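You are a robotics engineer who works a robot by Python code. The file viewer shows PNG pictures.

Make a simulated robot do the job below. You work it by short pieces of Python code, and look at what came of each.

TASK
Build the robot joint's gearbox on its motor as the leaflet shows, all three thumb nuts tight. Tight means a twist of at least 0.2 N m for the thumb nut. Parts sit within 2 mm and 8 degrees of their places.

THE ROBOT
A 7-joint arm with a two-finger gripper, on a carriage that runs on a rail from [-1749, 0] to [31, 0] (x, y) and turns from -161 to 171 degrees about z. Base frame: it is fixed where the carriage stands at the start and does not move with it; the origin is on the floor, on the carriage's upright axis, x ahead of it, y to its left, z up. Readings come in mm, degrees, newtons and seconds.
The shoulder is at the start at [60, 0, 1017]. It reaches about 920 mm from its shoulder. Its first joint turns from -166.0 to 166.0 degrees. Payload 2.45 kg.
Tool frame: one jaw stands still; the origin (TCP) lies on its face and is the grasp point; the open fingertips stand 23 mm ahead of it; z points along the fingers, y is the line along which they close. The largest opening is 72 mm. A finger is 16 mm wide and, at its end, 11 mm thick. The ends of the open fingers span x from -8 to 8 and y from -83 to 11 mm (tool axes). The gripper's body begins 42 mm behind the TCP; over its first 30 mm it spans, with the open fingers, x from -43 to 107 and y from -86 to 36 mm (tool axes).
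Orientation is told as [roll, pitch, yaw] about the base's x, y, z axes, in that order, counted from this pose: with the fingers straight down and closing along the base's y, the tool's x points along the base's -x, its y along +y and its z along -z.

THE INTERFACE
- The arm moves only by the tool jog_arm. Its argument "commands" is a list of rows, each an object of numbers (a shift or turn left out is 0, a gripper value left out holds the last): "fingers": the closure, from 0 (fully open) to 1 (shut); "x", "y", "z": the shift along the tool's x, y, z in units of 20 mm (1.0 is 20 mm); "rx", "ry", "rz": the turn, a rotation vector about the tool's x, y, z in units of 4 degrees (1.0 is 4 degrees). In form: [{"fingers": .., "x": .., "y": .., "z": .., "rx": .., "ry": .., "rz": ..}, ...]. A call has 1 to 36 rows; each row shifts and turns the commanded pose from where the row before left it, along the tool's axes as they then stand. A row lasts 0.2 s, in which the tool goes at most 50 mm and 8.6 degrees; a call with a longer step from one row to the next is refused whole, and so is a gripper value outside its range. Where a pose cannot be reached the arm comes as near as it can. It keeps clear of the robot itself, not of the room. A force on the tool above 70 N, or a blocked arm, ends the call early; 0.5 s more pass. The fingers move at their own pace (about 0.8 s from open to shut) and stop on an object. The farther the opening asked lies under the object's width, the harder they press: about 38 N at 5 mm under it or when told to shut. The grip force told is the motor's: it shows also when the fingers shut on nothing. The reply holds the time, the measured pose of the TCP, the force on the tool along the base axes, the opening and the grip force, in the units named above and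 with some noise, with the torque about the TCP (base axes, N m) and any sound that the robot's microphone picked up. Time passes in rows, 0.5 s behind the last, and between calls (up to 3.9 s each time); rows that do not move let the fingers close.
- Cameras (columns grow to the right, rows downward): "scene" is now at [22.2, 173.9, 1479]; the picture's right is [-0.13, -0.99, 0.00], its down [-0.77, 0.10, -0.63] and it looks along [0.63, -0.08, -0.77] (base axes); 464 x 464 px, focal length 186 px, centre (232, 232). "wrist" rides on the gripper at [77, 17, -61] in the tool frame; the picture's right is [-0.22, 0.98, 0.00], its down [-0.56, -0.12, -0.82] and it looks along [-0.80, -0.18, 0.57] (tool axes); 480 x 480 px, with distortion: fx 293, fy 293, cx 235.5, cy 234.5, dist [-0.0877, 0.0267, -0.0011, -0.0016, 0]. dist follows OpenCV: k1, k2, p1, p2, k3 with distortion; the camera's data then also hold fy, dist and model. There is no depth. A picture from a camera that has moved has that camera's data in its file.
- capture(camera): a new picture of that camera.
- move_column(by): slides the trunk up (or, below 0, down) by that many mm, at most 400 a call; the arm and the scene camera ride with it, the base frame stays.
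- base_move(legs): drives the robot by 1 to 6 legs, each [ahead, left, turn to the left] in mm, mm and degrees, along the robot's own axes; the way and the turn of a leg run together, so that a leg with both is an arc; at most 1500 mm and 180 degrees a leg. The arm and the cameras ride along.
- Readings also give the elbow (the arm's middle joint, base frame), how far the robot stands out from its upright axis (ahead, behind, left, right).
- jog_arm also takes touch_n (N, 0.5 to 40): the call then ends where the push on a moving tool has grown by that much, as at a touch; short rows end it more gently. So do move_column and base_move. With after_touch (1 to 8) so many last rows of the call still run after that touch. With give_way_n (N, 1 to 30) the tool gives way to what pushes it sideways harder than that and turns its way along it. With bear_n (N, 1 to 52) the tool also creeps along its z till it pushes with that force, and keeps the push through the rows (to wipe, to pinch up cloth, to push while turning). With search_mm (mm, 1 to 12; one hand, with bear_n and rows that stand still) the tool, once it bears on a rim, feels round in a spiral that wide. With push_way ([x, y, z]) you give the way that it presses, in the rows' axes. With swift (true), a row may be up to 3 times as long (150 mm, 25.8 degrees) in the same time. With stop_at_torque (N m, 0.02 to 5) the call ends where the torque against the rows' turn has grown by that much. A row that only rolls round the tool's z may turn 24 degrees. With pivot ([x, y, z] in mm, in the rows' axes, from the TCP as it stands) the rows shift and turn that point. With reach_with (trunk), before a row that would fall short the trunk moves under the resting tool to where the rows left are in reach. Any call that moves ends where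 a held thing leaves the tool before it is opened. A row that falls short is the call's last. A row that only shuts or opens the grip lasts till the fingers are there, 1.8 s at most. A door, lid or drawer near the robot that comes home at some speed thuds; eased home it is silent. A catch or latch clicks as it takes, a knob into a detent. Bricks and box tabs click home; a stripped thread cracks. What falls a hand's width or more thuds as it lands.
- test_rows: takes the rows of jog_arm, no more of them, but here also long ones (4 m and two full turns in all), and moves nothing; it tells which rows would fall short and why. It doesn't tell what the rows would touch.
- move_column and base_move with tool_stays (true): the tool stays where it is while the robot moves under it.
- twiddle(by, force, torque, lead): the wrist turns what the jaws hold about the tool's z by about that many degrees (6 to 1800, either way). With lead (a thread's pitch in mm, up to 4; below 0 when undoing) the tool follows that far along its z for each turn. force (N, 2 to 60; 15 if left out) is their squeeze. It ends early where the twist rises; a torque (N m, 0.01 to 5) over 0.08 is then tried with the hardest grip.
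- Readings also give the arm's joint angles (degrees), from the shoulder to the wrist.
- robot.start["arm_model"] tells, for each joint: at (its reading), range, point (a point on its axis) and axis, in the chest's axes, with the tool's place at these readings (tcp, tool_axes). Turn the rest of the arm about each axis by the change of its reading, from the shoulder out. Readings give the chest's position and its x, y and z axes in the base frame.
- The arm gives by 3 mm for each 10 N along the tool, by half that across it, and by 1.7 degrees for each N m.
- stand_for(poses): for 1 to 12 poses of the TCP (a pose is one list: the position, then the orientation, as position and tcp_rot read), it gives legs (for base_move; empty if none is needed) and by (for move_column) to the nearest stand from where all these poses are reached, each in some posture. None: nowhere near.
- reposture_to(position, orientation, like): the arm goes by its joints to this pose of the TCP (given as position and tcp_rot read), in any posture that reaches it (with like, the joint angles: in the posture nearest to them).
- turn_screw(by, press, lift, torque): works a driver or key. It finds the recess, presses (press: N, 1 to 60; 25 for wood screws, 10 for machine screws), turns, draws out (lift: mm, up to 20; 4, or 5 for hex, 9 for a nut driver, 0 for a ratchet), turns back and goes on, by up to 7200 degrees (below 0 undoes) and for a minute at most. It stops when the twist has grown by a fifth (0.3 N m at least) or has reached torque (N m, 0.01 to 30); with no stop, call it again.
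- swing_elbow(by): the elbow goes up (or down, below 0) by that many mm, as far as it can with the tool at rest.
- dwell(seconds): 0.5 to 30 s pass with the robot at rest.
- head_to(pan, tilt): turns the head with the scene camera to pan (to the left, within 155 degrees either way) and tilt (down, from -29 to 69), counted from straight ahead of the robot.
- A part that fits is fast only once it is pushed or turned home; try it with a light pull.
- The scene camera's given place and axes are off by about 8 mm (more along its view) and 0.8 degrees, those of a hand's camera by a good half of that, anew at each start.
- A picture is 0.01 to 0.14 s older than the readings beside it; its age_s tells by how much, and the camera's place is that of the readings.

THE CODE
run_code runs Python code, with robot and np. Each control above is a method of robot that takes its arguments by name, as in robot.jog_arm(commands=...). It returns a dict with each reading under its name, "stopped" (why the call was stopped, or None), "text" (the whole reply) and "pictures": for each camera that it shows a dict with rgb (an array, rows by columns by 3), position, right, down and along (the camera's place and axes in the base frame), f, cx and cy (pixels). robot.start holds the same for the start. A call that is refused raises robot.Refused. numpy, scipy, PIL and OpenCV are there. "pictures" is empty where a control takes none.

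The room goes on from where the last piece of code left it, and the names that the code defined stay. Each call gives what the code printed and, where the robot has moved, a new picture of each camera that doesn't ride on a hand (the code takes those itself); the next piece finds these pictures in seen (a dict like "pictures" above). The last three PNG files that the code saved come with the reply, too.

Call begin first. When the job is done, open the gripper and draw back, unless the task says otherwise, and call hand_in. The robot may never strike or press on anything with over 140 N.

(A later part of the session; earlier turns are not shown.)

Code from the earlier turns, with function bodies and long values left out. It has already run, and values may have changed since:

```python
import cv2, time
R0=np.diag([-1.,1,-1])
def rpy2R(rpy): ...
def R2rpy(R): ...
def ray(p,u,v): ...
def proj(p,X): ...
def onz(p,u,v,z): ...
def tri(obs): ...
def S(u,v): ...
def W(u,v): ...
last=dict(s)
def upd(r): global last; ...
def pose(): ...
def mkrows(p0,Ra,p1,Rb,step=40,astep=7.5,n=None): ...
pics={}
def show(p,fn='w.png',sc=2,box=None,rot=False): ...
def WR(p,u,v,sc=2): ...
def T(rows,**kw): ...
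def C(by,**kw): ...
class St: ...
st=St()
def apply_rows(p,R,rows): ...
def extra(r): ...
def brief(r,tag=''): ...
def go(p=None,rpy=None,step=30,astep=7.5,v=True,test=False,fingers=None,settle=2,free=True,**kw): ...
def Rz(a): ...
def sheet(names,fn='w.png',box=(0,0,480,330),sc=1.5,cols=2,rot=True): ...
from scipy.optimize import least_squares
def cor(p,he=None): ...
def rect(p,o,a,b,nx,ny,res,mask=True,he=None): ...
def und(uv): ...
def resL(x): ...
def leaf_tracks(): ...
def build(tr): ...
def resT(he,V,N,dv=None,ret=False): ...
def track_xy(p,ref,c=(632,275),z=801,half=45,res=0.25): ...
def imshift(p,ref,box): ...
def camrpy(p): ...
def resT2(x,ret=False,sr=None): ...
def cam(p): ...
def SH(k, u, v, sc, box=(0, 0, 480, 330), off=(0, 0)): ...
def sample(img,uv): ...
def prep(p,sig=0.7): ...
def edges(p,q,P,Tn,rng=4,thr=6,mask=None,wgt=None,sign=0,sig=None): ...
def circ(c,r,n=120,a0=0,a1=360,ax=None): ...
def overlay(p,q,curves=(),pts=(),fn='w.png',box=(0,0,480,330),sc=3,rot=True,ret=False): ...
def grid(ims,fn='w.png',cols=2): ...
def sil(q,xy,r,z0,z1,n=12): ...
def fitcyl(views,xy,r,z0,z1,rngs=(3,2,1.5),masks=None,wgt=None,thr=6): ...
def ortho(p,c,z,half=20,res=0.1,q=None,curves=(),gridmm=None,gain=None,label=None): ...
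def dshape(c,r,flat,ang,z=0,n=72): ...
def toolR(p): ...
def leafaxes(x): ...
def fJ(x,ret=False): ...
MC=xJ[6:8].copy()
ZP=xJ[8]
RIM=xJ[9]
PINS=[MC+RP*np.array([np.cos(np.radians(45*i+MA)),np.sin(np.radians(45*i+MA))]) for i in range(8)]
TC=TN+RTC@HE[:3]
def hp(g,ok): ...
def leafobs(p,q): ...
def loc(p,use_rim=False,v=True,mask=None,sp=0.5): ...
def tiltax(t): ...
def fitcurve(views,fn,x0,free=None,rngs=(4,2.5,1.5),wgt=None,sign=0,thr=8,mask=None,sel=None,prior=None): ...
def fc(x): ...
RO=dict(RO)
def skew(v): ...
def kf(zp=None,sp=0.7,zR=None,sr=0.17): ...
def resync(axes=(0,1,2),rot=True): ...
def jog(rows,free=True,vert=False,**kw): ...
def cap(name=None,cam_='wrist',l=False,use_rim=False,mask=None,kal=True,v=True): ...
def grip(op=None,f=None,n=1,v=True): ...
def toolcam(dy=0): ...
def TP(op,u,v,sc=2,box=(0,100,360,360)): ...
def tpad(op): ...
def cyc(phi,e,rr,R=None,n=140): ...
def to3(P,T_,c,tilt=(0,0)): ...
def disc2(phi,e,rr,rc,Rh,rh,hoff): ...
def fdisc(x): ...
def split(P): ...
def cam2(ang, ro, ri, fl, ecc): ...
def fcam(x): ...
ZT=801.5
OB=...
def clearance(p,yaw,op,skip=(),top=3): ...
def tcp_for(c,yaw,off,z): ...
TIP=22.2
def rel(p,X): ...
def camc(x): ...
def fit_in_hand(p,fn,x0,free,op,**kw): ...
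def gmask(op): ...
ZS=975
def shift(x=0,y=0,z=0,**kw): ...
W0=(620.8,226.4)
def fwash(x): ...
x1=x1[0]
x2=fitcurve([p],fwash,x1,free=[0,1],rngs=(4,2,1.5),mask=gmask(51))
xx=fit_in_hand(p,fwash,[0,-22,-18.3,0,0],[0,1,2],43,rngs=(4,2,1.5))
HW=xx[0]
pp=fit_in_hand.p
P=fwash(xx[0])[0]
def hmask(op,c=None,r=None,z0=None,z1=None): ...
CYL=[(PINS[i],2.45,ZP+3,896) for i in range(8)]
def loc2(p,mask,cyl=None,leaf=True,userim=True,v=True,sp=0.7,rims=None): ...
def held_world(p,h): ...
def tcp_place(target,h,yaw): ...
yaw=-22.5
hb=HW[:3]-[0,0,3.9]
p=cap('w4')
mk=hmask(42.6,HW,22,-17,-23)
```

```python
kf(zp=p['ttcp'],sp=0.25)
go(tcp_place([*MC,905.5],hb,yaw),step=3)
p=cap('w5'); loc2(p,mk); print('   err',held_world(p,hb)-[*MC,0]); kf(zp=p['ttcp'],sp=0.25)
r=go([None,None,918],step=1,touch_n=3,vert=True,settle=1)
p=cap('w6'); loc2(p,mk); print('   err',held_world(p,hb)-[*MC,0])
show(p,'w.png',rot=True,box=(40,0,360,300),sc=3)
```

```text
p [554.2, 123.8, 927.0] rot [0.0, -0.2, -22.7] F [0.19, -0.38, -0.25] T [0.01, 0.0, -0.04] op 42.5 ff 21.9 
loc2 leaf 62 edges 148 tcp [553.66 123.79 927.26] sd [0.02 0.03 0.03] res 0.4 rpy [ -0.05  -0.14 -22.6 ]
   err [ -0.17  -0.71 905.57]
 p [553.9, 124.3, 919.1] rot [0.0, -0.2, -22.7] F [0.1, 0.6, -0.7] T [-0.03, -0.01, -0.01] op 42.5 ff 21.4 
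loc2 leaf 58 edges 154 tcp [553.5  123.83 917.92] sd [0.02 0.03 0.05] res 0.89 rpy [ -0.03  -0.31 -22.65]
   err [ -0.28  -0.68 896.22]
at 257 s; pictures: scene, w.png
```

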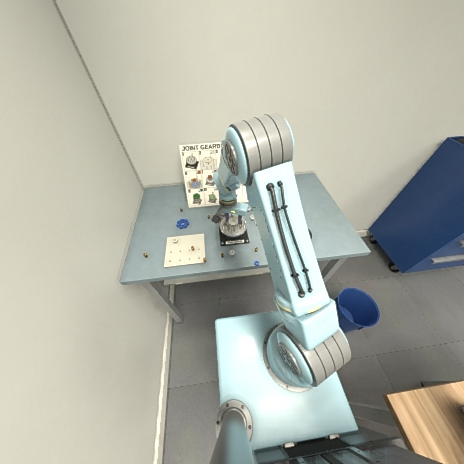

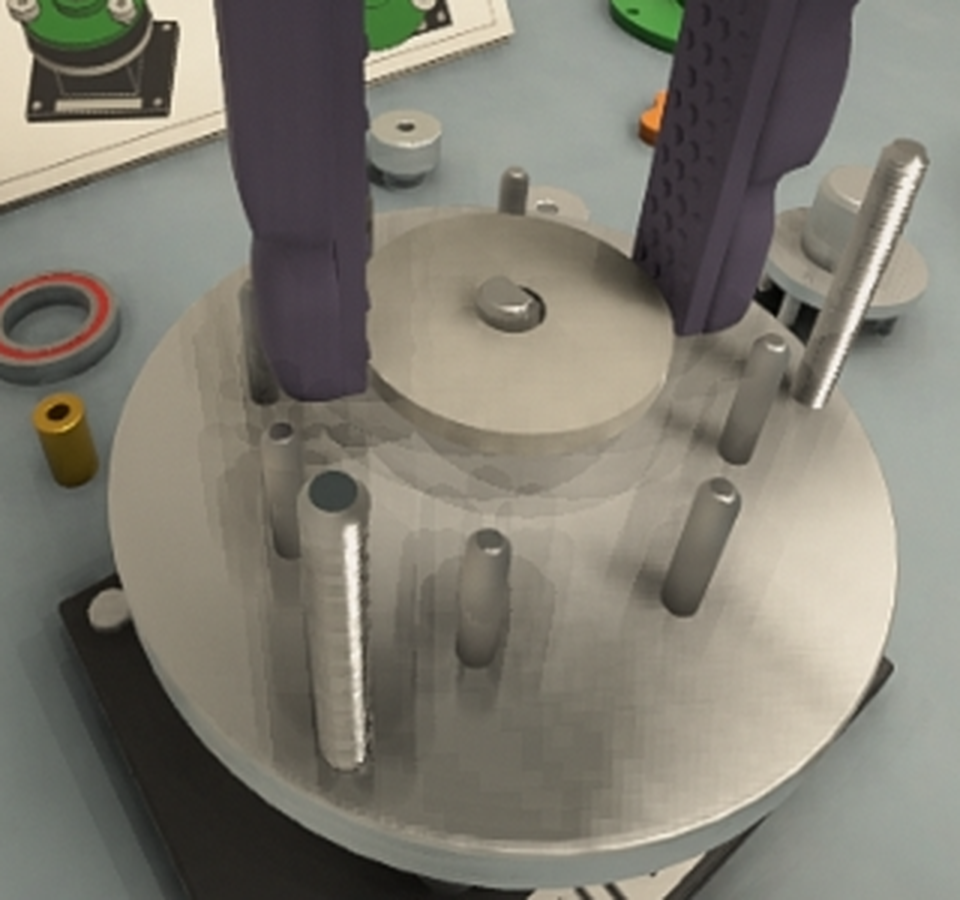

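```python
st.p[:2]=st.p[:2]; print(st.p)
r=go([st.p[0]+0.15,st.p[1]+0.4,902],step=2.5,touch_n=4,vert=True,settle=1)
r=go([None,None,895.5],step=1,touch_n=3,vert=True,settle=0)
p=cap('w7'); loc2(p,mk); print('   err',held_world(p,hb)-[*MC,0])
if abs(held_world(p,hb)[2]-ZP)<1.5:
    grip(48); shift(y=1.2,v=False); go([None,None,950],step=10,touch_n=5,vert=True)
p=cap('w8'); loc2(p,gmask(48))
print(fitcurve([p],fwash,[*MC,ZP+4,0,0],free=[0,1,2],rngs=(4,2,1.5),mask=gmask(48)))
show(p,'w.png',rot=True,box=(40,0,360,300),sc=3)
```

```text
[553.82 124.21 918.08]
 p [553.1, 125.4, 902.5] rot [0.0, -0.2, -22.7] F [0.2, 0.3, 0.0] T [-0.04, 0.0, -0.04] op 42.5 ff 21.5 
 p [553.6, 125.2, 898.3] rot [0.0, -0.2, -22.7] F [-0.1, -0.1, 0.1] T [0.03, 0.01, -0.06] op 42.5 ff 21.5 stopped in row 7: the force on the tool changed by as much as was asked; the commanded pose now lies on the row's line, as far along as the tool got
loc2 leaf 48 edges 166 tcp [553.78 124.59 898.71] sd [0.02 0.03 0.04] res 0.55 rpy [ -0.    -0.16 -22.59]
   err [ -0.03   0.11 877.01]
grip 0.331 p [553.6, 125.2, 898.3] rot [0.0, -0.2, -22.7] F [0.21, 0.28, -0.09] T [-0.02, -0.03, 0.01] op 48.6 ff 0.1 
 p [555.1, 125.5, 950.2] rot [0.0, -0.2, -22.7] F [0.03, -0.05, 0.08] T [0.0, 0.01, -0.01] op 48.6 ff 0.1 
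loc2 leaf 78 edges 202 tcp [554.39 125.43 949.81] sd [0.03 0.03 0.03] res 0.5 rpy [ -0.04  -0.22 -22.67]
(array([545.95, 104.38, 880.26,   0.  ,   0.  ]), 0.09, 71)
at 265 s; pictures: scene, w.png
```

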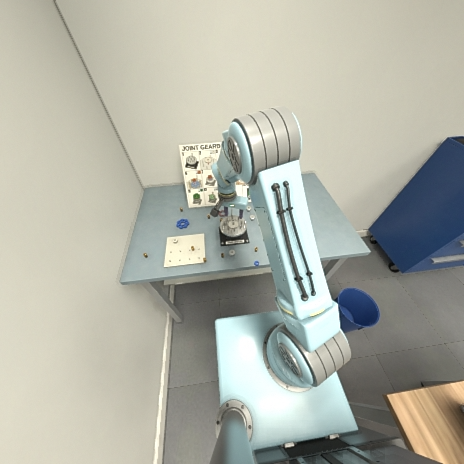

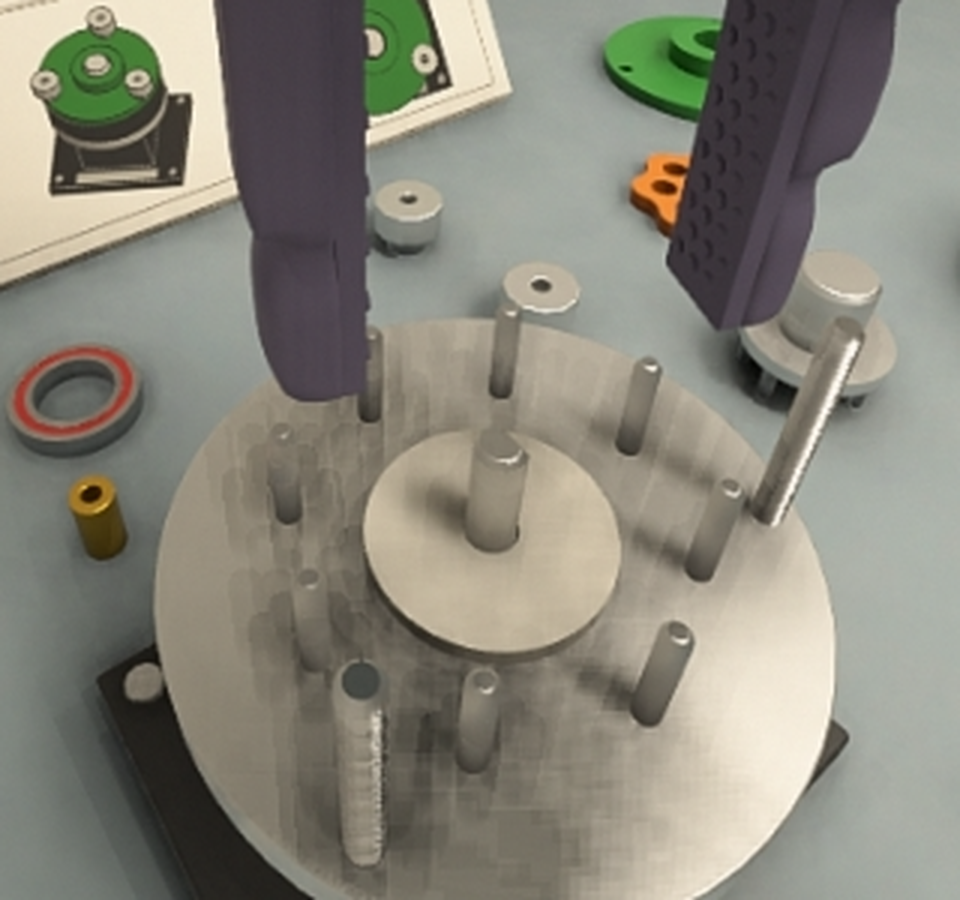

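```python
del OB['washer']
def fitcurve(views,fn,x0,free=None,rngs=(4,2.5,1.5),wgt=None,sign=0,thr=8,mask=None,prior=None,fs=0.35):
    x=np.array(x0,float); free=np.arange(len(x)) if free is None else np.array(free)
    two=fn.__code__.co_argcount==2
    F_=(lambda x,q: fn(x,q)) if two else (lambda x,q: fn(x))
    for rng in rngs:
        E=[]
        for k in views:
            p=pics[k] if isinstance(k,str) else k; q=cam(p); P,Tn=F_(x,q)
            j,e,n,m=edges(p,q,P,Tn,rng,thr=thr,mask=mask if mask is not None else gmask(p.get('op',71.8)),wgt=wgt,sign=sign)
            if len(j): E.append((q,j,e,n))
        def f(y):
            xx=x.copy(); xx[free]=y
            P=None if two else fn(xx)[0]
            o=[((proj(q,(fn(xx,q)[0] if two else P)[j])-e)*n).sum(1) for q,j,e,n in E]
            if prior is not None: o.append(prior(xx))
            return np.concatenate(o)
        so=least_squares(f,x[free],loss='cauchy',f_scale=fs); x[free]=so.x
    fitcurve.E=E
    return x,round(float(np.median(abs(so.fun))),2),len(so.fun)
def outline(c,r,h,tilt,q,n=14,ns=10,ch=0.0):
    "outline of a cylinder with bottom centre c"
    e1,e2,ax=tiltax(tilt); c=np.array(c,float); d=c-q['position']; d=d-ax*(d@ax); D=np.linalg.norm(d); d/=D; pp=np.cross(ax,d)
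    a0=np.arccos(-min(r/D,.99))  # angle from d of the silhouette
    Ps=[];Ts=[]
    def arc(z,a1,a2,rr):
        a=np.linspace(a1,a2,n); Ps.append(c+ax*z+rr*(np.cos(a)[:,None]*d+np.sin(a)[:,None]*pp)); Ts.append(-np.sin(a)[:,None]*d+np.cos(a)[:,None]*pp)
    arc(h-ch,-1.2,1.2,r)
    z=np.linspace(h-1.5,1.5,ns); Ps.append(c+z[:,None]*ax+r*(np.cos(a0)*d+np.sin(a0)*pp)); Ts.append(np.tile(-ax,(ns,1)))
    arc(ch,np.pi-1.1,np.pi+1.1,r)
    z=z[::-1]; Ps.append(c+z[:,None]*ax+r*(np.cos(a0)*d-np.sin(a0)*pp)); Ts.append(np.tile(ax,(ns,1)))
    return np.vstack(Ps),np.vstack(Ts)
def frol(x,q): return outline(x[:3],x[5],x[6],x[3:5],q) # bottom centre, tilt, r, h
YW=(0.7,0.3,-1)
for k,views in [('rB',['e0','e2','w1','od1','od2','d0','d45','w8']),('rC',['e0','e1','e2','w1','od1','w8','w4','m-45'])]:
    print(k,fitcurve(views,frol,[*RO[k][:2],ZT,0,0,6,20],free=[0,1,2,5,6],wgt=YW,thr=10))
for k in 'ABCDEFGH':
    c=RO['r'+k]; z=c[2]-10+TIP
    print(k,c,[(y,clearance(tcp_for(c,y,7,z),y,19,skip=('r'+k,),top=1)[0][0]) for y in range(-120,121,20)])
for i in range(8):
    print('pin',i,[(y,clearance(tcp_for(PINS[i],y,6,ZP+10+TIP),y,16,skip=(f'pin{i}','motor'),top=1)[0][0]) for y in range(-60,61,15)])
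```

```text
rB (array([672.01, 212.8 , 801.56,   0.  ,   0.  ,   5.52,  20.81]), 0.19, 310)
rC (array([639.8 , 152.39, 801.55,   0.  ,   0.  ,   5.52,  20.7 ]), 0.21, 357)
A [742.58 351.35 823.06] [(-120, -38.2), (-100, -13.4), (-80, -0.7), (-60, -2.5), (-40, -4.2), (-20, 0.5), (0, 8.9), (20, -9.9), (40, -24.1), (60, -29.6), (80, -25.6), (100, -25.8), (120, -30.4)]
B [672.19 213.08 822.28] [(-120, 22.8), (-100, 31.8), (-80, 18.7), (-60, 26.6), (-40, 27.3), (-20, 17.6), (0, 28.5), (20, 12.4), (40, 1.5), (60, -3.2), (80, -0.2), (100, 33.2), (120, 30.5)]
C [640.16 152.35 821.44] [(-120, -2.0), (-100, -2.5), (-80, -3.0), (-60, -3.0), (-40, -3.0), (-20, -3.0), (0, -4.0), (20, -4.0), (40, -4.5), (60, -4.0), (80, -4.0), (100, -4.0), (120, 4.5)]
D [481.24 492.68 819.31] [(-120, 74.3), (-100, 71.8), (-80, 79.9), (-60, 86.2), (-40, 79.3), (-20, 61.6), (0, 51.5), (20, 56.9), (40, 56.7), (60, 51.0), (80, 61.2), (100, 49.1), (120, 42.8)]
E [485.09 289.71 829.97] [(-120, 52.2), (-100, 52.2), (-80, 47.9), (-60, 48.4), (-40, 47.6), (-20, 48.9), (0, 50.0), (20, 52.8), (40, 47.9), (60, 50.1), (80, 48.3), (100, 30.4), (120, 26.1)]
F [419.79 241.12 829.25] [(-120, 50.5), (-100, 50.5), (-80, 52.0), (-60, 53.1), (-40, 52.3), (-20, 46.7), (0, 43.4), (20, 39.2), (40, 45.7), (60, 41.4), (80, 38.9), (100, 47.0), (120, 23.6)]
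G [437.74 165.22 822.94] [(-120, 12.9), (-100, 16.0), (-80, 5.8), (-60, 8.7), (-40, 9.0), (-20, 4.0), (0, 4.7), (20, -0.5), (40, -1.3), (60, -2.5), (80, -0.5), (100, -3.0), (120, -2.5)]
H [447.73  19.63 822.14] [(-120, -3.3), (-100, -3.3), (-80, 1.4), (-60, 20.2), (-40, 26.2), (-20, 15.2), (0, 11.3), (20, 20.4), (40, 28.8), (60, 21.7), (80, -0.2), (100, -3.0), (120, -1.3)]
pin 0 [(-60, -3.0), (-45, -1.1), (-30, 1.4), (-15, 3.2), (0, 2.5), (15, 5.4), (30, 2.0), (45, -1.1), (60, -3.0)]
pin 1 [(-60, 5.1), (-45, 6.4), (-30, 5.2), (-15, 6.3), (0, 2.5), (15, 3.7), (30, 3.7), (45, 2.5), (60, 5.4)]
pin 2 [(-60, 3.7), (-45, 2.5), (-30, 6.2), (-15, 5.1), (0, 6.4), (15, 5.2), (30, 6.0), (45, 1.5), (60, 2.5)]
pin 3 [(-60, 4.7), (-45, 1.7), (-30, -2.2), (-15, -3.0), (0, -3.0), (15, -3.0), (30, -2.7), (45, 1.3), (60, 4.4)]
pin 4 [(-60, 6.6), (-45, 4.4), (-30, 5.4), (-15, 5.4), (0, 2.5), (15, 3.7), (30, 3.7), (45, 2.5), (60, 6.2)]
pin 5 [(-60, 4.4), (-45, 1.3), (-30, -2.7), (-15, -3.0), (0, -3.0), (15, -3.0), (30, -2.2), (45, 1.7), (60, 3.7)]
pin 6 [(-60, -1.5), (-45, 0.0), (-30, 5.9), (-15, 9.1), (0, 10.4), (15, 9.2), (30, 6.6), (45, 4.4), (60, 5.4)]
pin 7 [(-60, 3.7), (-45, 2.5), (-30, 5.4), (-15, 5.4), (0, 4.4), (15, 6.5), (30, 9.1), (45, 10.4), (60, 9.2)]
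at 265 s; pictures: none, as the robot has not moved
```

```python
RR,RH=5.52,20.75
for k in 'ABCDEFGH':
    o=OB['r'+k]; OB['r'+k]=(o[0],o[1],5.6,o[3])
def travel(xy,yaw,op=None,z=None):
    z=z or ZS
    if st.p[2]<z-1: go([None,None,z],v=False,settle=0)
    y0=R2rpy(st.R)[2]
    if abs(yaw-y0)>170:
        go([(st.p[0]+xy[0])/2,(st.p[1]+xy[1])/2,z],[0,0,(yaw+y0)/2],v=False,settle=0)
    return go([xy[0],xy[1],z],[0,0,yaw],fingers=None if op is None else 1-op/71.8,v=False)
def pick_hover(k,yaw,zb=ZT):
    c=RO['r'+k]; zg=zb+10+TIP
    print('clear',clearance(tcp_for(c,yaw,7,zg),yaw,19,skip=('r'+k,)))
    travel(tcp_for(c,yaw,7,0),yaw,19)
    go([None,None,zg+25],v=False); p=cap(l=True)
    x=fitcurve([p],frol,[*c[:2],zb,0,0,RR,RH],free=[0,1],wgt=YW,thr=10,rngs=(7,4,2,1.5)); print('fit',x)
    x3=fitcurve([p],frol,x[0],free=[0,1,2],wgt=YW,thr=10,rngs=(2,1.5)); print('free z',x3)
    return p,x[0]
def pick_down(k,yaw,x):
    zg=x[2]+10+TIP
    r=go(tcp_for(x,yaw,7,zg+13),step=10,v=False,settle=0)
    r=go([None,None,zg],step=4,touch_n=2.5,vert=True,v=False,settle=3)
    assert not r['stopped']
    p=cap(l=True); x2=fitcurve([p],frol,x,free=[0,1],wgt=YW,thr=10,rngs=(4,2,1.5)); l=R0@rel(p,x2[0][:3]); print('at grasp',x2[0][:3],x2[1:],l)
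    return p,l
def pick_close(k,l):
    r=grip(6,n=2)
    go([None,None,st.p[2]+30],step=10,v=False); p=cap()
    h=fit_in_hand(p,frol,[l[0],-5.2,l[2],0,0,RR,RH],[0,1,3,4],r['opening'],wgt=YW,thr=10,rngs=(3,2,1.5),prior=lambda x:x[3:5]/0.03); print('in hand',h)
    OB.pop('r'+k,None)
    pp=fit_in_hand.p
    return h[0],overlay(pp,cam(pp),[frol(h[0],cam(pp))[0]],box=(170,120,290,240),sc=4,ret=True)
yaw=0
p,x=pick_hover('B',yaw); i1=overlay(p,cam(p),[frol(x,cam(p))[0]],box=(170,100,290,220),sc=4,ret=True)
p,l=pick_down('B',yaw,x); i2=overlay(p,cam(p),[],box=(170,120,290,240),sc=4,ret=True)
ims=[i1,i2]
if abs(l[0])<1.5 and -9.5<l[1]<-5.3:
    HR,i3=pick_close('B',l); ims.append(i3)
grid(ims,cols=3)
```

```text
clear [(28.5, 'motor', 'body'), (31.1, 'bearing', 'mov'), (32.8, 'bearing', 'mov2')]
loc n 17 0 tcp [671.32 220.3  857.86] d [-0.59  0.01 -0.71] sd [0.08 0.04 0.04] res 0.35 rpy [ 0.11  0.06 -0.21]
fit (array([672.09, 212.82, 801.5 ,   0.  ,   0.  ,   5.52,  20.75]), 0.22, 28)
free z (array([670.64, 213.27, 803.14,   0.  ,   0.  ,   5.52,  20.75]), 0.16, 26)
loc n 13 0 tcp [671.59 220.16 833.55] d [-0.51  0.25 -0.32] sd [0.09 0.04 0.04] res 0.58 rpy [ 0.07  0.07 -0.26]
at grasp [672.09 212.91 801.5 ] (0.14, 22) [  0.57  -7.28 -32.04]
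grip 0.916 p [672.0, 219.6, 833.2] rot [0.2, 0.1, -0.2] F [-0.04, -0.02, -0.01] T [-0.03, 0.03, 0.0] op 10.8 ff 15.7 
in hand (array([  0.14,  -5.53, -32.04,   0.04,  -0.  ,   5.52,  20.75]), 0.05, 26)
at 278 s; pictures: scene, w.png
```

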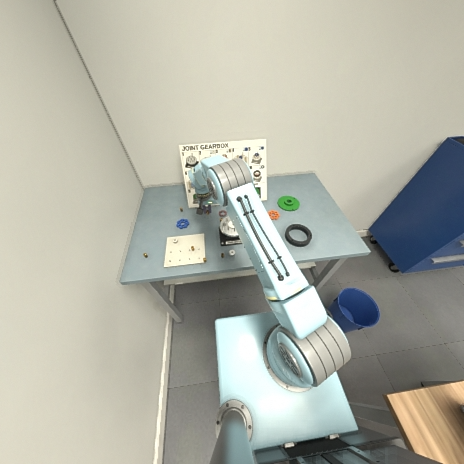

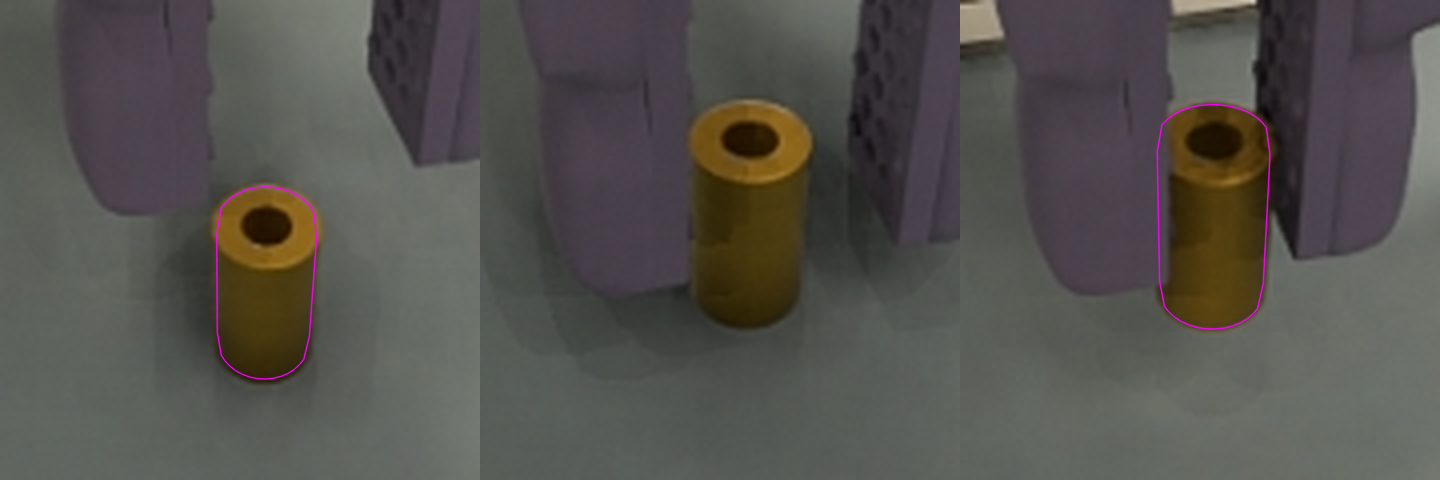

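```python
def inhand_roller(p,h,op):
    return fit_in_hand(p,frol,[*h[:3],0,0,RR,RH],[0,1],op,wgt=YW,thr=10,rngs=(3,2,1.5))
ROLL={}
def cyls(skip=None):
    return [((PINS[i],2.45,ZP+3,896)) for i in range(8) if i not in ROLL and i!=skip]
def occl(p,mk):
    "add placed rollers to the mask"
    m=mk.copy(); q=cam(p)
    for i in ROLL:
        P=np.vstack([circ([*PINS[i],z],7,16)[0] for z in (ZP,ZP+23)])
        cv2.fillConvexPoly(m,cv2.convexHull(np.round(proj(q,P)).astype(np.int32)),1)
    return m
def align(target,h,yaw,zb,mk,tol=0.45,cyl=None,n=4,**kw):
    for it in range(n):
        p=cap(); loc2(p,occl(p,mk),cyl=cyls() if cyl is None else cyl,v=False,**kw); e=held_world(p,h)-[*target[:2],zb]
        print('  align err',e,'sd',p['sd'],'cmd-true',st.p-p['ttcp'],'rpy',R2rpy(toolR(p)))
        kf(zp=p['ttcp'],sp=0.35)
        if np.hypot(*e[:2])<tol or it==n-1: break
        t=tcp_place([*target[:2],zb],h,yaw)
        go(t+[0,0,2.5],v=False,settle=0); go(t,step=1.25,v=False,settle=2)
    return p,e
def place_roller(i,yaw,h):
    h=np.array(h[:3]); mk=hmask(10.8,h,6,h[2],h[2]+21)
    print('clear',clearance(tcp_place([*PINS[i],ZP],h,yaw),yaw,15.5,skip=(f'pin{i}','motor')))
    travel(tcp_place([*PINS[i],0],h,yaw),yaw,z=985)
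    go(tcp_place([*PINS[i],912],h,yaw),step=20,v=False,settle=0); go(tcp_place([*PINS[i],903],h,yaw),step=3,v=False)
    p,e=align(PINS[i],h,yaw,903,mk)
    print('  in hand',inhand_roller(p,h,10.8))
    ims=[overlay(p,cam(p),[],box=(150,60,310,220),sc=3,ret=True)]
    if np.hypot(*e[:2])>0.9: return False,ims
    r=go([None,None,895-h[2]],step=1,touch_n=3,vert=True,settle=1,v=False)
    if not r['stopped']:
        r=go([None,None,ZP+3-h[2]],step=2.5,touch_n=3,vert=True,settle=0,v=False)
    if not r['stopped']:
        r=go([None,None,ZP-3-h[2]],step=1,touch_n=2.5,vert=True,settle=0,v=False)
    p=cap(); loc2(p,occl(p,mk),cyl=cyls(i),v=False); e=held_world(p,h)-[*PINS[i],ZP]; print('  down err',e,'in hand',inhand_roller(p,h,10.8))
    ims.append(overlay(p,cam(p),[],box=(150,60,310,220),sc=3,ret=True))
    if e[2]>1.5: return False,ims
    grip(15.5,v=False); shift(y=1.0,v=False,settle=1); r=go([None,None,935],step=5,touch_n=4,vert=True,v=False,settle=0)
    assert not r['stopped']
    go([None,None,960],v=False)
    ROLL[i]=True; OB[f'pin{i}']=(*PINS[i],6.2,900)
    p=cap(); loc2(p,occl(p,gmask(15.5)),cyl=cyls(),v=False)
    ims.append(overlay(p,cam(p),[outline([*PINS[i],ZP],5.8,20.7,(0,0),cam(p))[0]],box=(150,30,310,190),sc=3,ret=True))
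    return True,ims
p=cap(); h=inhand_roller(p,HR,10.8); print(h)
ok,ims=place_roller(0,15,h[0]); print(ok); grid(ims,cols=3)
```

```text
(array([  0.33,  -5.54, -32.04,   0.  ,   0.  ,   5.52,  20.75]), 0.19, 23)
clear [(5.6, 'pin1', 'fix2'), (5.7, 'stud0', 'mov2'), (5.9, 'pin7', 'mov')]
  align err [-0.23 -0.29 -0.26] sd [0.06 0.03 0.05] cmd-true [0.3  0.43 0.21] rpy [ 0.1  -0.01 15.13]
  in hand (array([  0.35,  -5.55, -32.04,   0.  ,   0.  ,   5.52,  20.75]), 0.23, 26)
 p [579.5, 110.5, 908.8] rot [0.1, -0.1, 15.0] F [-0.8, -0.3, -0.4] T [-0.05, 0.02, 0.0] op 10.8 ff 15.5 stopped in row 7: the force on the tool changed by as much as was asked; the commanded pose now lies on the row's line, as far along as the tool got
  down err [ 0.04 -0.12 -0.21] in hand (array([  0.36,  -5.71, -32.04,   0.  ,   0.  ,   5.52,  20.75]), 0.22, 13)
True
at 292 s; pictures: scene, w.png
```

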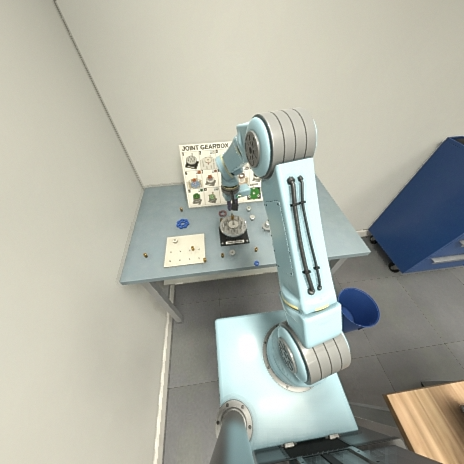

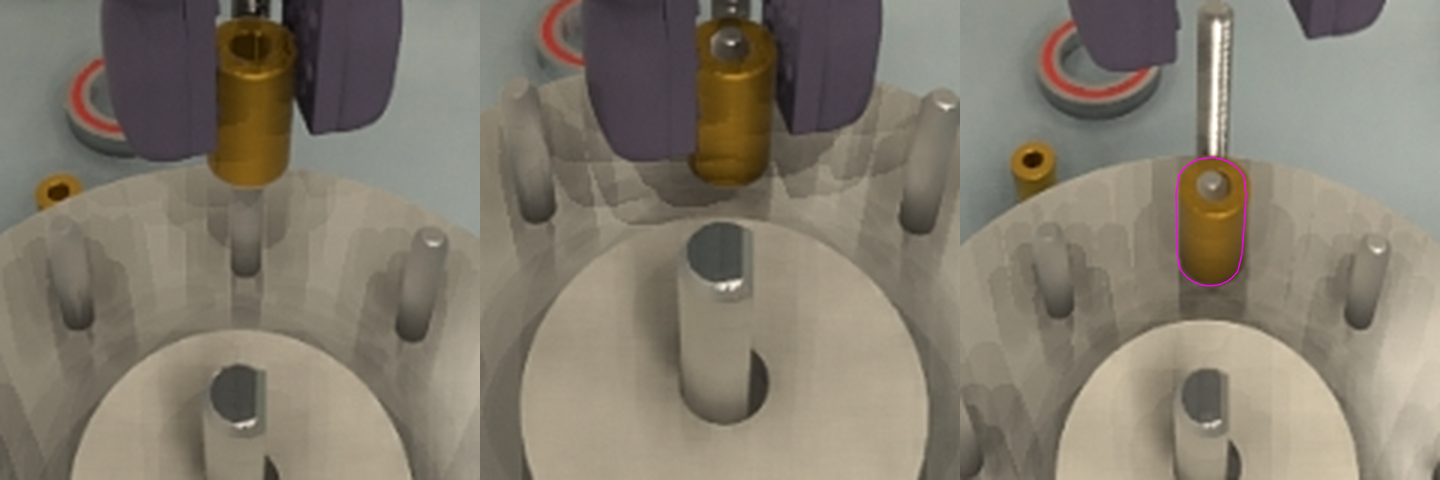

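```python
def do_pick(k,yaw,zb=ZT):
    p,x=pick_hover(k,yaw,zb); ims=[overlay(p,cam(p),[frol(x,cam(p))[0]],box=(150,80,310,240),sc=3,ret=True)]
    if np.linalg.norm(x[:2]-RO['r'+k][:2])>4: print('far from expected'); grid(ims); return None,ims
    p,l=pick_down(k,yaw,x); ims.append(overlay(p,cam(p),[],box=(150,80,310,240),sc=3,ret=True))
    if not(abs(l[0])<1.8 and -10<l[1]<-5.3): print('bad grasp pose'); grid(ims); return None,ims
    h,i3=pick_close(k,l); ims.append(i3)
    p=cap(); h=inhand_roller(p,h,10.8); print('held',h)
    if not 10<last['opening']<12.5: print('bad opening'); return None,ims
    return h[0],ims
h,ims=do_pick('H',-40)
if h is not None:
    ok,im2=place_roller(4,-15,h); ims+=im2; print(ok)
grid(ims,cols=3)
```

```text
clear [(26.2, 'mbase4', 'fix'), (27.2, 'motor', 'body'), (28.3, 'mbase4', 'fix2')]
loc n 23 0 tcp [452.69  23.8  857.88] d [ 0.16 -1.46 -0.82] sd [0.31 0.13 0.05] res 0.31 rpy [  0.11   0.32 -39.91]
fit (array([446.89,  19.22, 801.5 ,   0.  ,   0.  ,   5.52,  20.75]), 0.22, 43)
free z (array([446.34,  20.18, 802.94,   0.  ,   0.  ,   5.52,  20.75]), 0.18, 43)
loc n 14 0 tcp [451.64  24.59 833.76] d [ 0.23 -0.17 -0.19] sd [0.38 0.16 0.06] res 0.31 rpy [  0.02   0.26 -39.96]
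at grasp [446.79  19.68 801.5 ] (0.16, 32) [ -0.42  -6.89 -32.26]
grip 0.916 p [451.8, 26.5, 834.8] rot [0.1, 0.4, -40.0] F [0.13, -0.04, 0.06] T [-0.01, 0.05, 0.0] op 10.5 ff 18.2 
in hand (array([ -0.43,  -5.36, -32.26,   0.  ,   0.  ,   5.52,  20.75]), 0.02, 28)
held (array([ -0.4 ,  -5.41, -32.26,   0.  ,   0.  ,   5.52,  20.75]), 0.02, 26)
clear [(5.9, 'pin3', 'fix2'), (5.9, 'pin5', 'mov'), (6.2, 'pin5', 'mov2')]
  align err [ 0.11 -0.6   0.8 ] sd [0.04 0.02 0.04] cmd-true [-0.36  0.63 -0.61] rpy [ -0.08   0.21 -14.94]
  align err [ 0.14 -0.57  0.36] sd [0.04 0.02 0.04] cmd-true [-0.31  0.55 -0.33] rpy [ -0.08   0.22 -14.94]
  align err [ 0.19 -0.56  0.33] sd [0.04 0.02 0.04] cmd-true [-0.34  0.51 -0.23] rpy [ -0.08   0.21 -14.94]
  align err [-0.9  -0.21  0.31] sd [0.05 0.03 0.04] cmd-true [ 0.66  0.11 -0.27] rpy [ -0.2    0.16 -15.01]
  in hand (array([ -0.38,  -5.34, -32.26,   0.  ,   0.  ,   5.52,  20.75]), 0.02, 20)
False
at 315 s; pictures: scene, w.png
```

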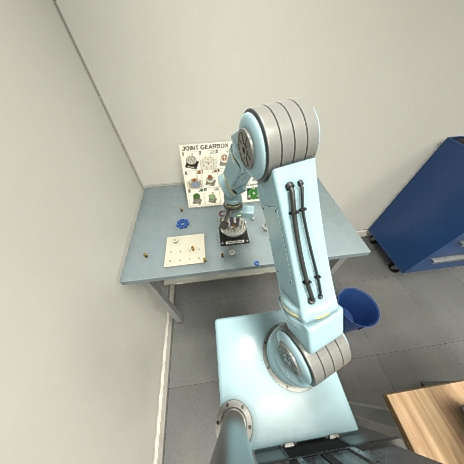

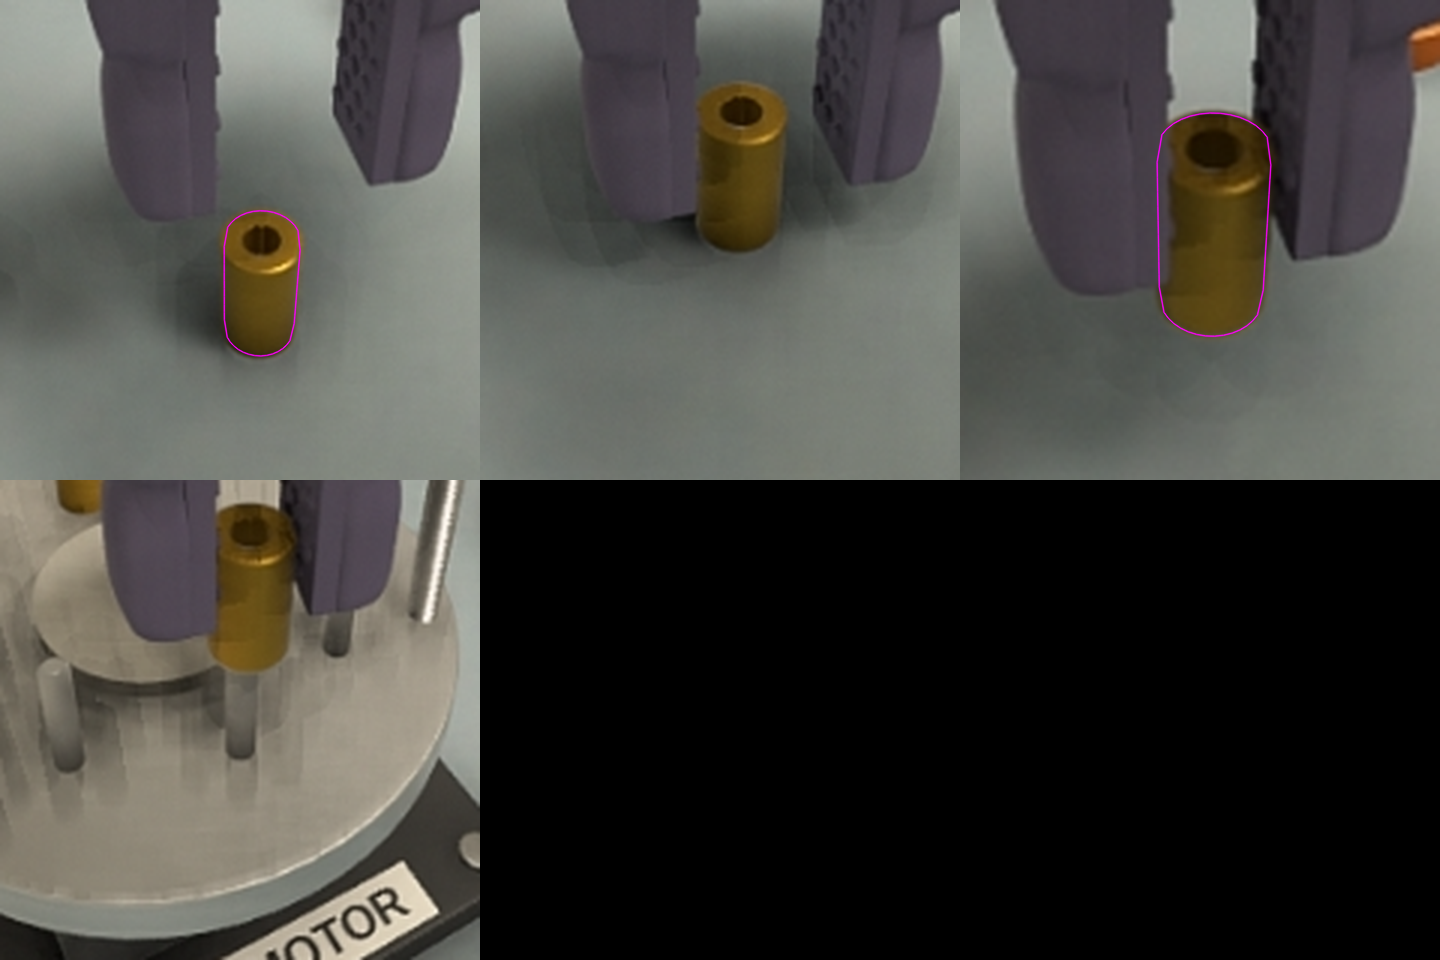

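```python
def align(target,h,yaw,zb,mk,tol=0.4,cyl=None,n=6,**kw):
    for it in range(n):
        p=cap(); loc2(p,occl(p,mk),cyl=cyls() if cyl is None else cyl,v=False,**kw); e=held_world(p,h)-[*target[:2],zb]
        print('  align err',e,'sd',p['sd'],'cmd-true',st.p-p['ttcp'],'rpy',R2rpy(toolR(p)))
        if np.hypot(*e[:2])<tol+0.05*it or it==n-1: break
        t=st.p-[e[0]*0.8,e[1]*0.8,0]
        go(t+[0,0,2],v=False,settle=0,free=False); go(t,step=2,v=False,settle=2,free=False)
    st.p=p['ttcp'].copy(); st.P[:3,:]=0; st.P[:,:3]=0; st.P[:3,:3]=np.eye(3)*0.2
    return p,e
def place_roller(i,yaw,h,approach=True):
    h=np.array(h[:3]); mk=hmask(10.8,h,6,h[2],h[2]+21)
    print('clear',clearance(tcp_place([*PINS[i],ZP],h,yaw),yaw,15.5,skip=(f'pin{i}','motor')))
    if approach:
        travel(tcp_place([*PINS[i],0],h,yaw),yaw,z=985)
        go(tcp_place([*PINS[i],912],h,yaw),step=20,v=False,settle=0); go(tcp_place([*PINS[i],902],h,yaw),step=3,v=False)
    p,e=align(PINS[i],h,yaw,902,mk)
    print('  in hand',inhand_roller(p,h,10.8))
    ims=[overlay(p,cam(p),[],box=(150,60,310,220),sc=3,ret=True)]
    if np.hypot(*e[:2])>0.9: return False,ims
    r=go([None,None,894-h[2]],step=1,touch_n=3,vert=True,settle=1,v=False,free=False)
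    if not r['stopped']:
        r=go([None,None,ZP+3-h[2]],step=2.5,touch_n=3,vert=True,settle=0,v=False,free=False)
    if not r['stopped']:
        r=go([None,None,ZP-3-h[2]],step=1,touch_n=2.5,vert=True,settle=0,v=False,free=False)
    p=cap(); loc2(p,occl(p,mk),cyl=cyls(i),v=False); e=held_world(p,h)-[*PINS[i],ZP]; print('  down err',e,'in hand',inhand_roller(p,h,10.8))
    ims.append(overlay(p,cam(p),[],box=(150,60,310,220),sc=3,ret=True))
    if e[2]>1.5: return False,ims
    return release_roller(i,ims)
def release_roller(i,ims):
    grip(15.5,v=False); shift(y=1.0,v=False,settle=1); r=go([None,None,935],step=5,touch_n=4,vert=True,v=False,settle=0)
    assert not r['stopped']
    go([None,None,960],v=False)
    ROLL[i]=True; OB[f'pin{i}']=(*PINS[i],6.2,900)
    p=cap(); loc2(p,occl(p,gmask(15.5)),cyl=cyls(),v=False)
    ims.append(overlay(p,cam(p),[outline([*PINS[i],ZP],5.8,20.7,(0,0),cam(p))[0]],box=(150,30,310,190),sc=3,ret=True))
    return True,ims
ok,ims=place_roller(4,-15,h,approach=False); print(ok); grid(ims,cols=3)
```

```text
clear [(5.9, 'pin3', 'fix2'), (5.9, 'pin5', 'mov'), (6.2, 'pin5', 'mov2')]
  align err [-0.89 -0.23  1.3 ] sd [0.04 0.03 0.04] cmd-true [ 0.52  0.09 -0.2 ] rpy [ -0.2    0.16 -15.01]
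  align err [ 0.35 -0.11  0.21] sd [0.04 0.02 0.04] cmd-true [0.03 0.16 0.86] rpy [ -0.12   0.06 -14.87]
  in hand (array([ -0.39,  -5.35, -32.26,   0.  ,   0.  ,   5.52,  20.75]), 0.03, 21)
 p [512.5, 110.4, 909.6] rot [-0.1, 0.1, -14.9] F [-0.4, 0.2, 1.1] T [0.04, 0.0, -0.01] op 10.4 ff 16.8 stopped in row 7: the force on the tool changed by as much as was asked; the commanded pose now lies on the row's line, as far along as the tool got
  down err [0.77 0.05 0.2 ] in hand (array([ -0.82,  -5.29, -32.26,   0.  ,   0.  ,   5.52,  20.75]), 0.16, 16)
True
at 326 s; pictures: scene, w.png
```

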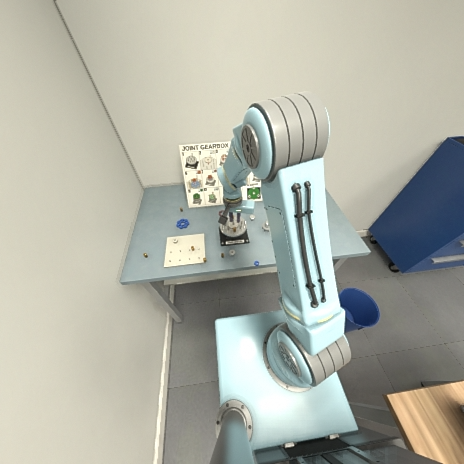

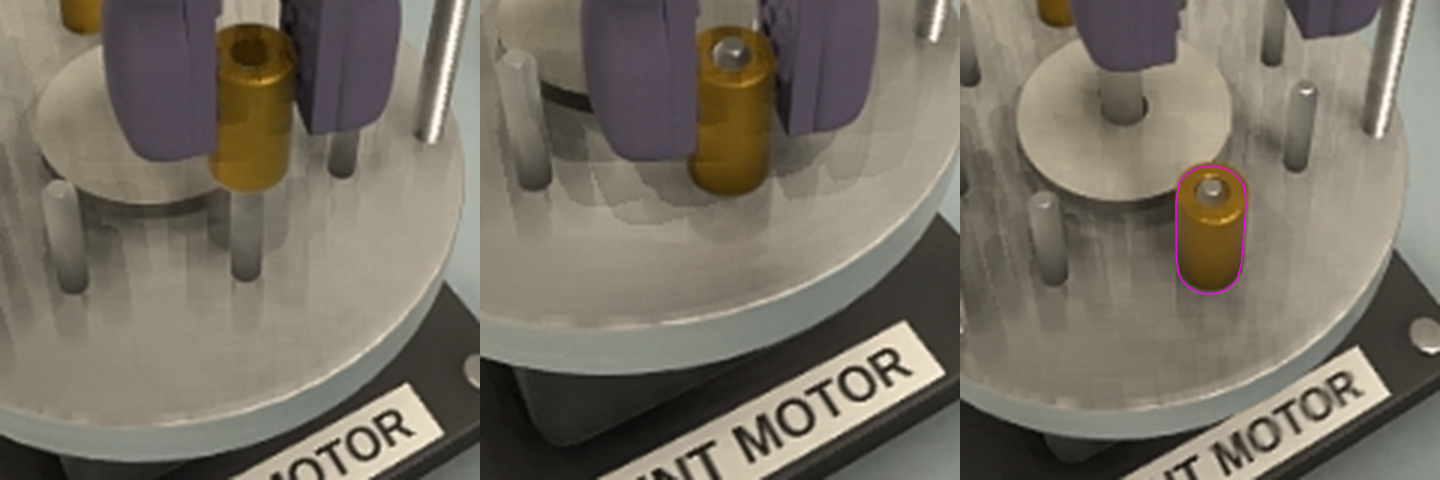

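```python
travel((420,250),0,19); go([None,None,880],v=False); cap('f0',l=True)
go([410,285,870],[0,0,-40],v=False); cap('f1',l=True)
go([455,300,872],[0,0,0],v=False); cap('f2',l=True)
go([455,270,880],[0,0,30],v=False); cap('f3',l=True)
for k in 'EF':
    x=fitcurve(['f0','f1','f2','f3'],frol,[*RO['r'+k][:2],807.5,0,0,RR,RH],free=[0,1,2,3,4],wgt=YW,thr=10,rngs=(6,4,2,1.5)); print(k,x); RO['r'+k]=x[0][:3]+[0,0,RH]
sheet(['f0','f1','f2','f3'])
```

```text
loc n 0 0 tcp [420.04 250.31 879.53] d [0. 0. 0.] sd [0.5 0.5 0.5] res None rpy [-0.19 -0.09  0.13]
loc n 48 0 tcp [410.66 283.79 870.07] d [ 0.01 -1.23  0.1 ] sd [0.25 0.12 0.04] res 0.17 rpy [  0.04  -0.22 -40.24]
loc n 1 0 tcp [454.71 300.49 871.28] d [ 0.02  0.2  -0.62] sd [0.49 0.52 0.32] res 11.82 rpy [-0.13 -0.08  0.12]
loc n 6 0 tcp [454.86 269.88 880.62] d [0.1  0.21 0.26] sd [0.43 0.14 0.15] res 0.16 rpy [ 0.11 -0.1  30.01]
E (array([483.99, 290.05, 810.87,  -0.05,   0.  ,   5.52,  20.75]), 0.23, 115)
F (array([419.64, 240.89, 809.79,   0.03,   0.  ,   5.52,  20.75]), 0.26, 156)
at 334 s; pictures: scene, w.png
```

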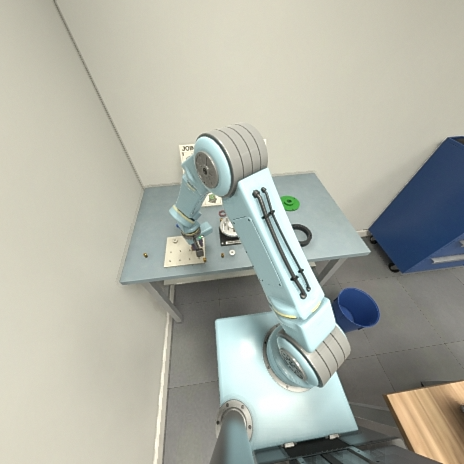

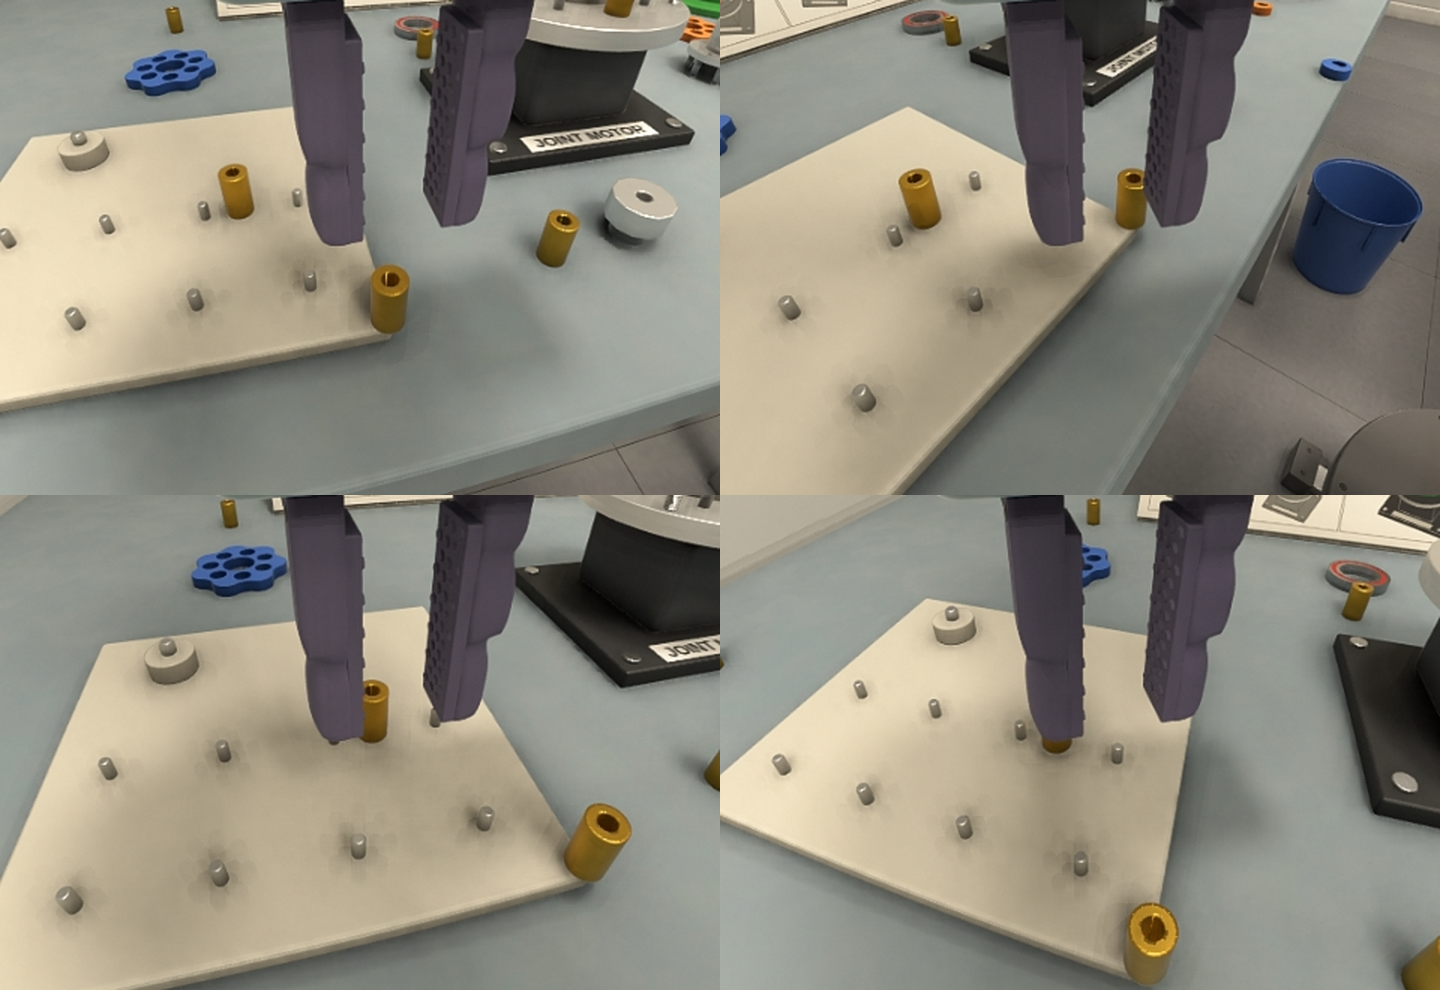

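```python
_leafobs=leafobs
def leafobs(p,q):
    Xs,U=_leafobs(p,q)
    if len(Xs)<5: return np.zeros((0,3)),np.zeros((0,2))
    return Xs,U
p=pics['f2']; p['fix']=p['prior'].copy()
for k in 'EF':
    x=fitcurve(['f0','f1','f2','f3'],frol,[*RO['r'+k][:2],809.5,0,0,RR,RH],free=[0,1,2],wgt=YW,thr=10,rngs=(6,4,2,1.5)); print(k,x); RO['r'+k]=x[0][:3]+[0,0,RH]
h,ims=do_pick('F',-40,809.5)
if h is not None:
    ok,im2=place_roller(3,62,h); ims+=im2; print(ok)
grid(ims,cols=3)
```

```text
E (array([483.52, 290.03, 810.91,   0.  ,   0.  ,   5.52,  20.75]), 0.22, 113)
F (array([419.78, 240.87, 810.4 ,   0.  ,   0.  ,   5.52,  20.75]), 0.47, 156)
clear [(52.8, 'rG', 'mov2'), (52.9, 'rE', 'fix2'), (53.6, 'rG', 'mov')]
loc n 47 0 tcp [424.35 245.44 865.96] d [ 0.   -0.52 -0.87] sd [0.23 0.1  0.04] res 0.3 rpy [  0.27  -0.   -40.04]
fit (array([420.06, 240.11, 809.5 ,   0.  ,   0.  ,   5.52,  20.75]), 0.25, 39)
free z (array([419.54, 240.97, 810.67,   0.  ,   0.  ,   5.52,  20.75]), 0.2, 38)
loc n 32 0 tcp [425.19 246.09 841.3 ] d [ 0.44  0.47 -0.8 ] sd [0.3  0.13 0.04] res 0.17 rpy [  0.3    0.07 -40.08]
at grasp [420.06 240.6  809.5 ] (0.18, 43) [ -0.34  -7.67 -31.76]
grip 0.916 p [426.1, 246.7, 842.1] rot [0.3, 0.1, -40.0] F [-0.32, 0.38, -0.01] T [0.01, -0.01, -0.01] op 10.4 ff 27.7 
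in hand (array([ -0.59,  -4.97, -31.76,   0.  ,  -0.  ,   5.52,  20.75]), 0.17, 26)
held (array([ -0.58,  -5.  , -31.76,   0.  ,   0.  ,   5.52,  20.75]), 0.06, 25)
clear [(4.1, 'stud1', 'fix2'), (4.6, 'shaft', 'mov2'), (5.1, 'stud1', 'fix')]
  align err [ 1.03 -0.81 -0.23] sd [0.05 0.02 0.05] cmd-true [-1.08  0.82 -0.02] rpy [ 0.2   0.29 62.19]
  align err [-0.1  -0.31 -0.51] sd [0.05 0.02 0.07] cmd-true [-0.63  0.99  0.25] rpy [ 0.02  0.19 62.24]
  in hand (array([ -0.57,  -5.04, -31.76,   0.  ,   0.  ,   5.52,  20.75]), 0.05, 25)
 p [516.3, 133.3, 908.6] rot [0.1, 0.3, 62.2] F [-0.3, -0.2, 0.7] T [0.01, 0.01, 0.0] op 10.4 ff 27.5 stopped in row 5: the force on the tool changed by as much as was asked; the commanded pose now lies on the row's line, as far along as the tool got
  down err [-0.26 -0.27  0.42] in hand (array([ -0.48,  -5.12, -31.76,   0.  ,   0.  ,   5.52,  20.75]), 0.17, 14)
True
at 361 s; pictures: scene, w.png
```

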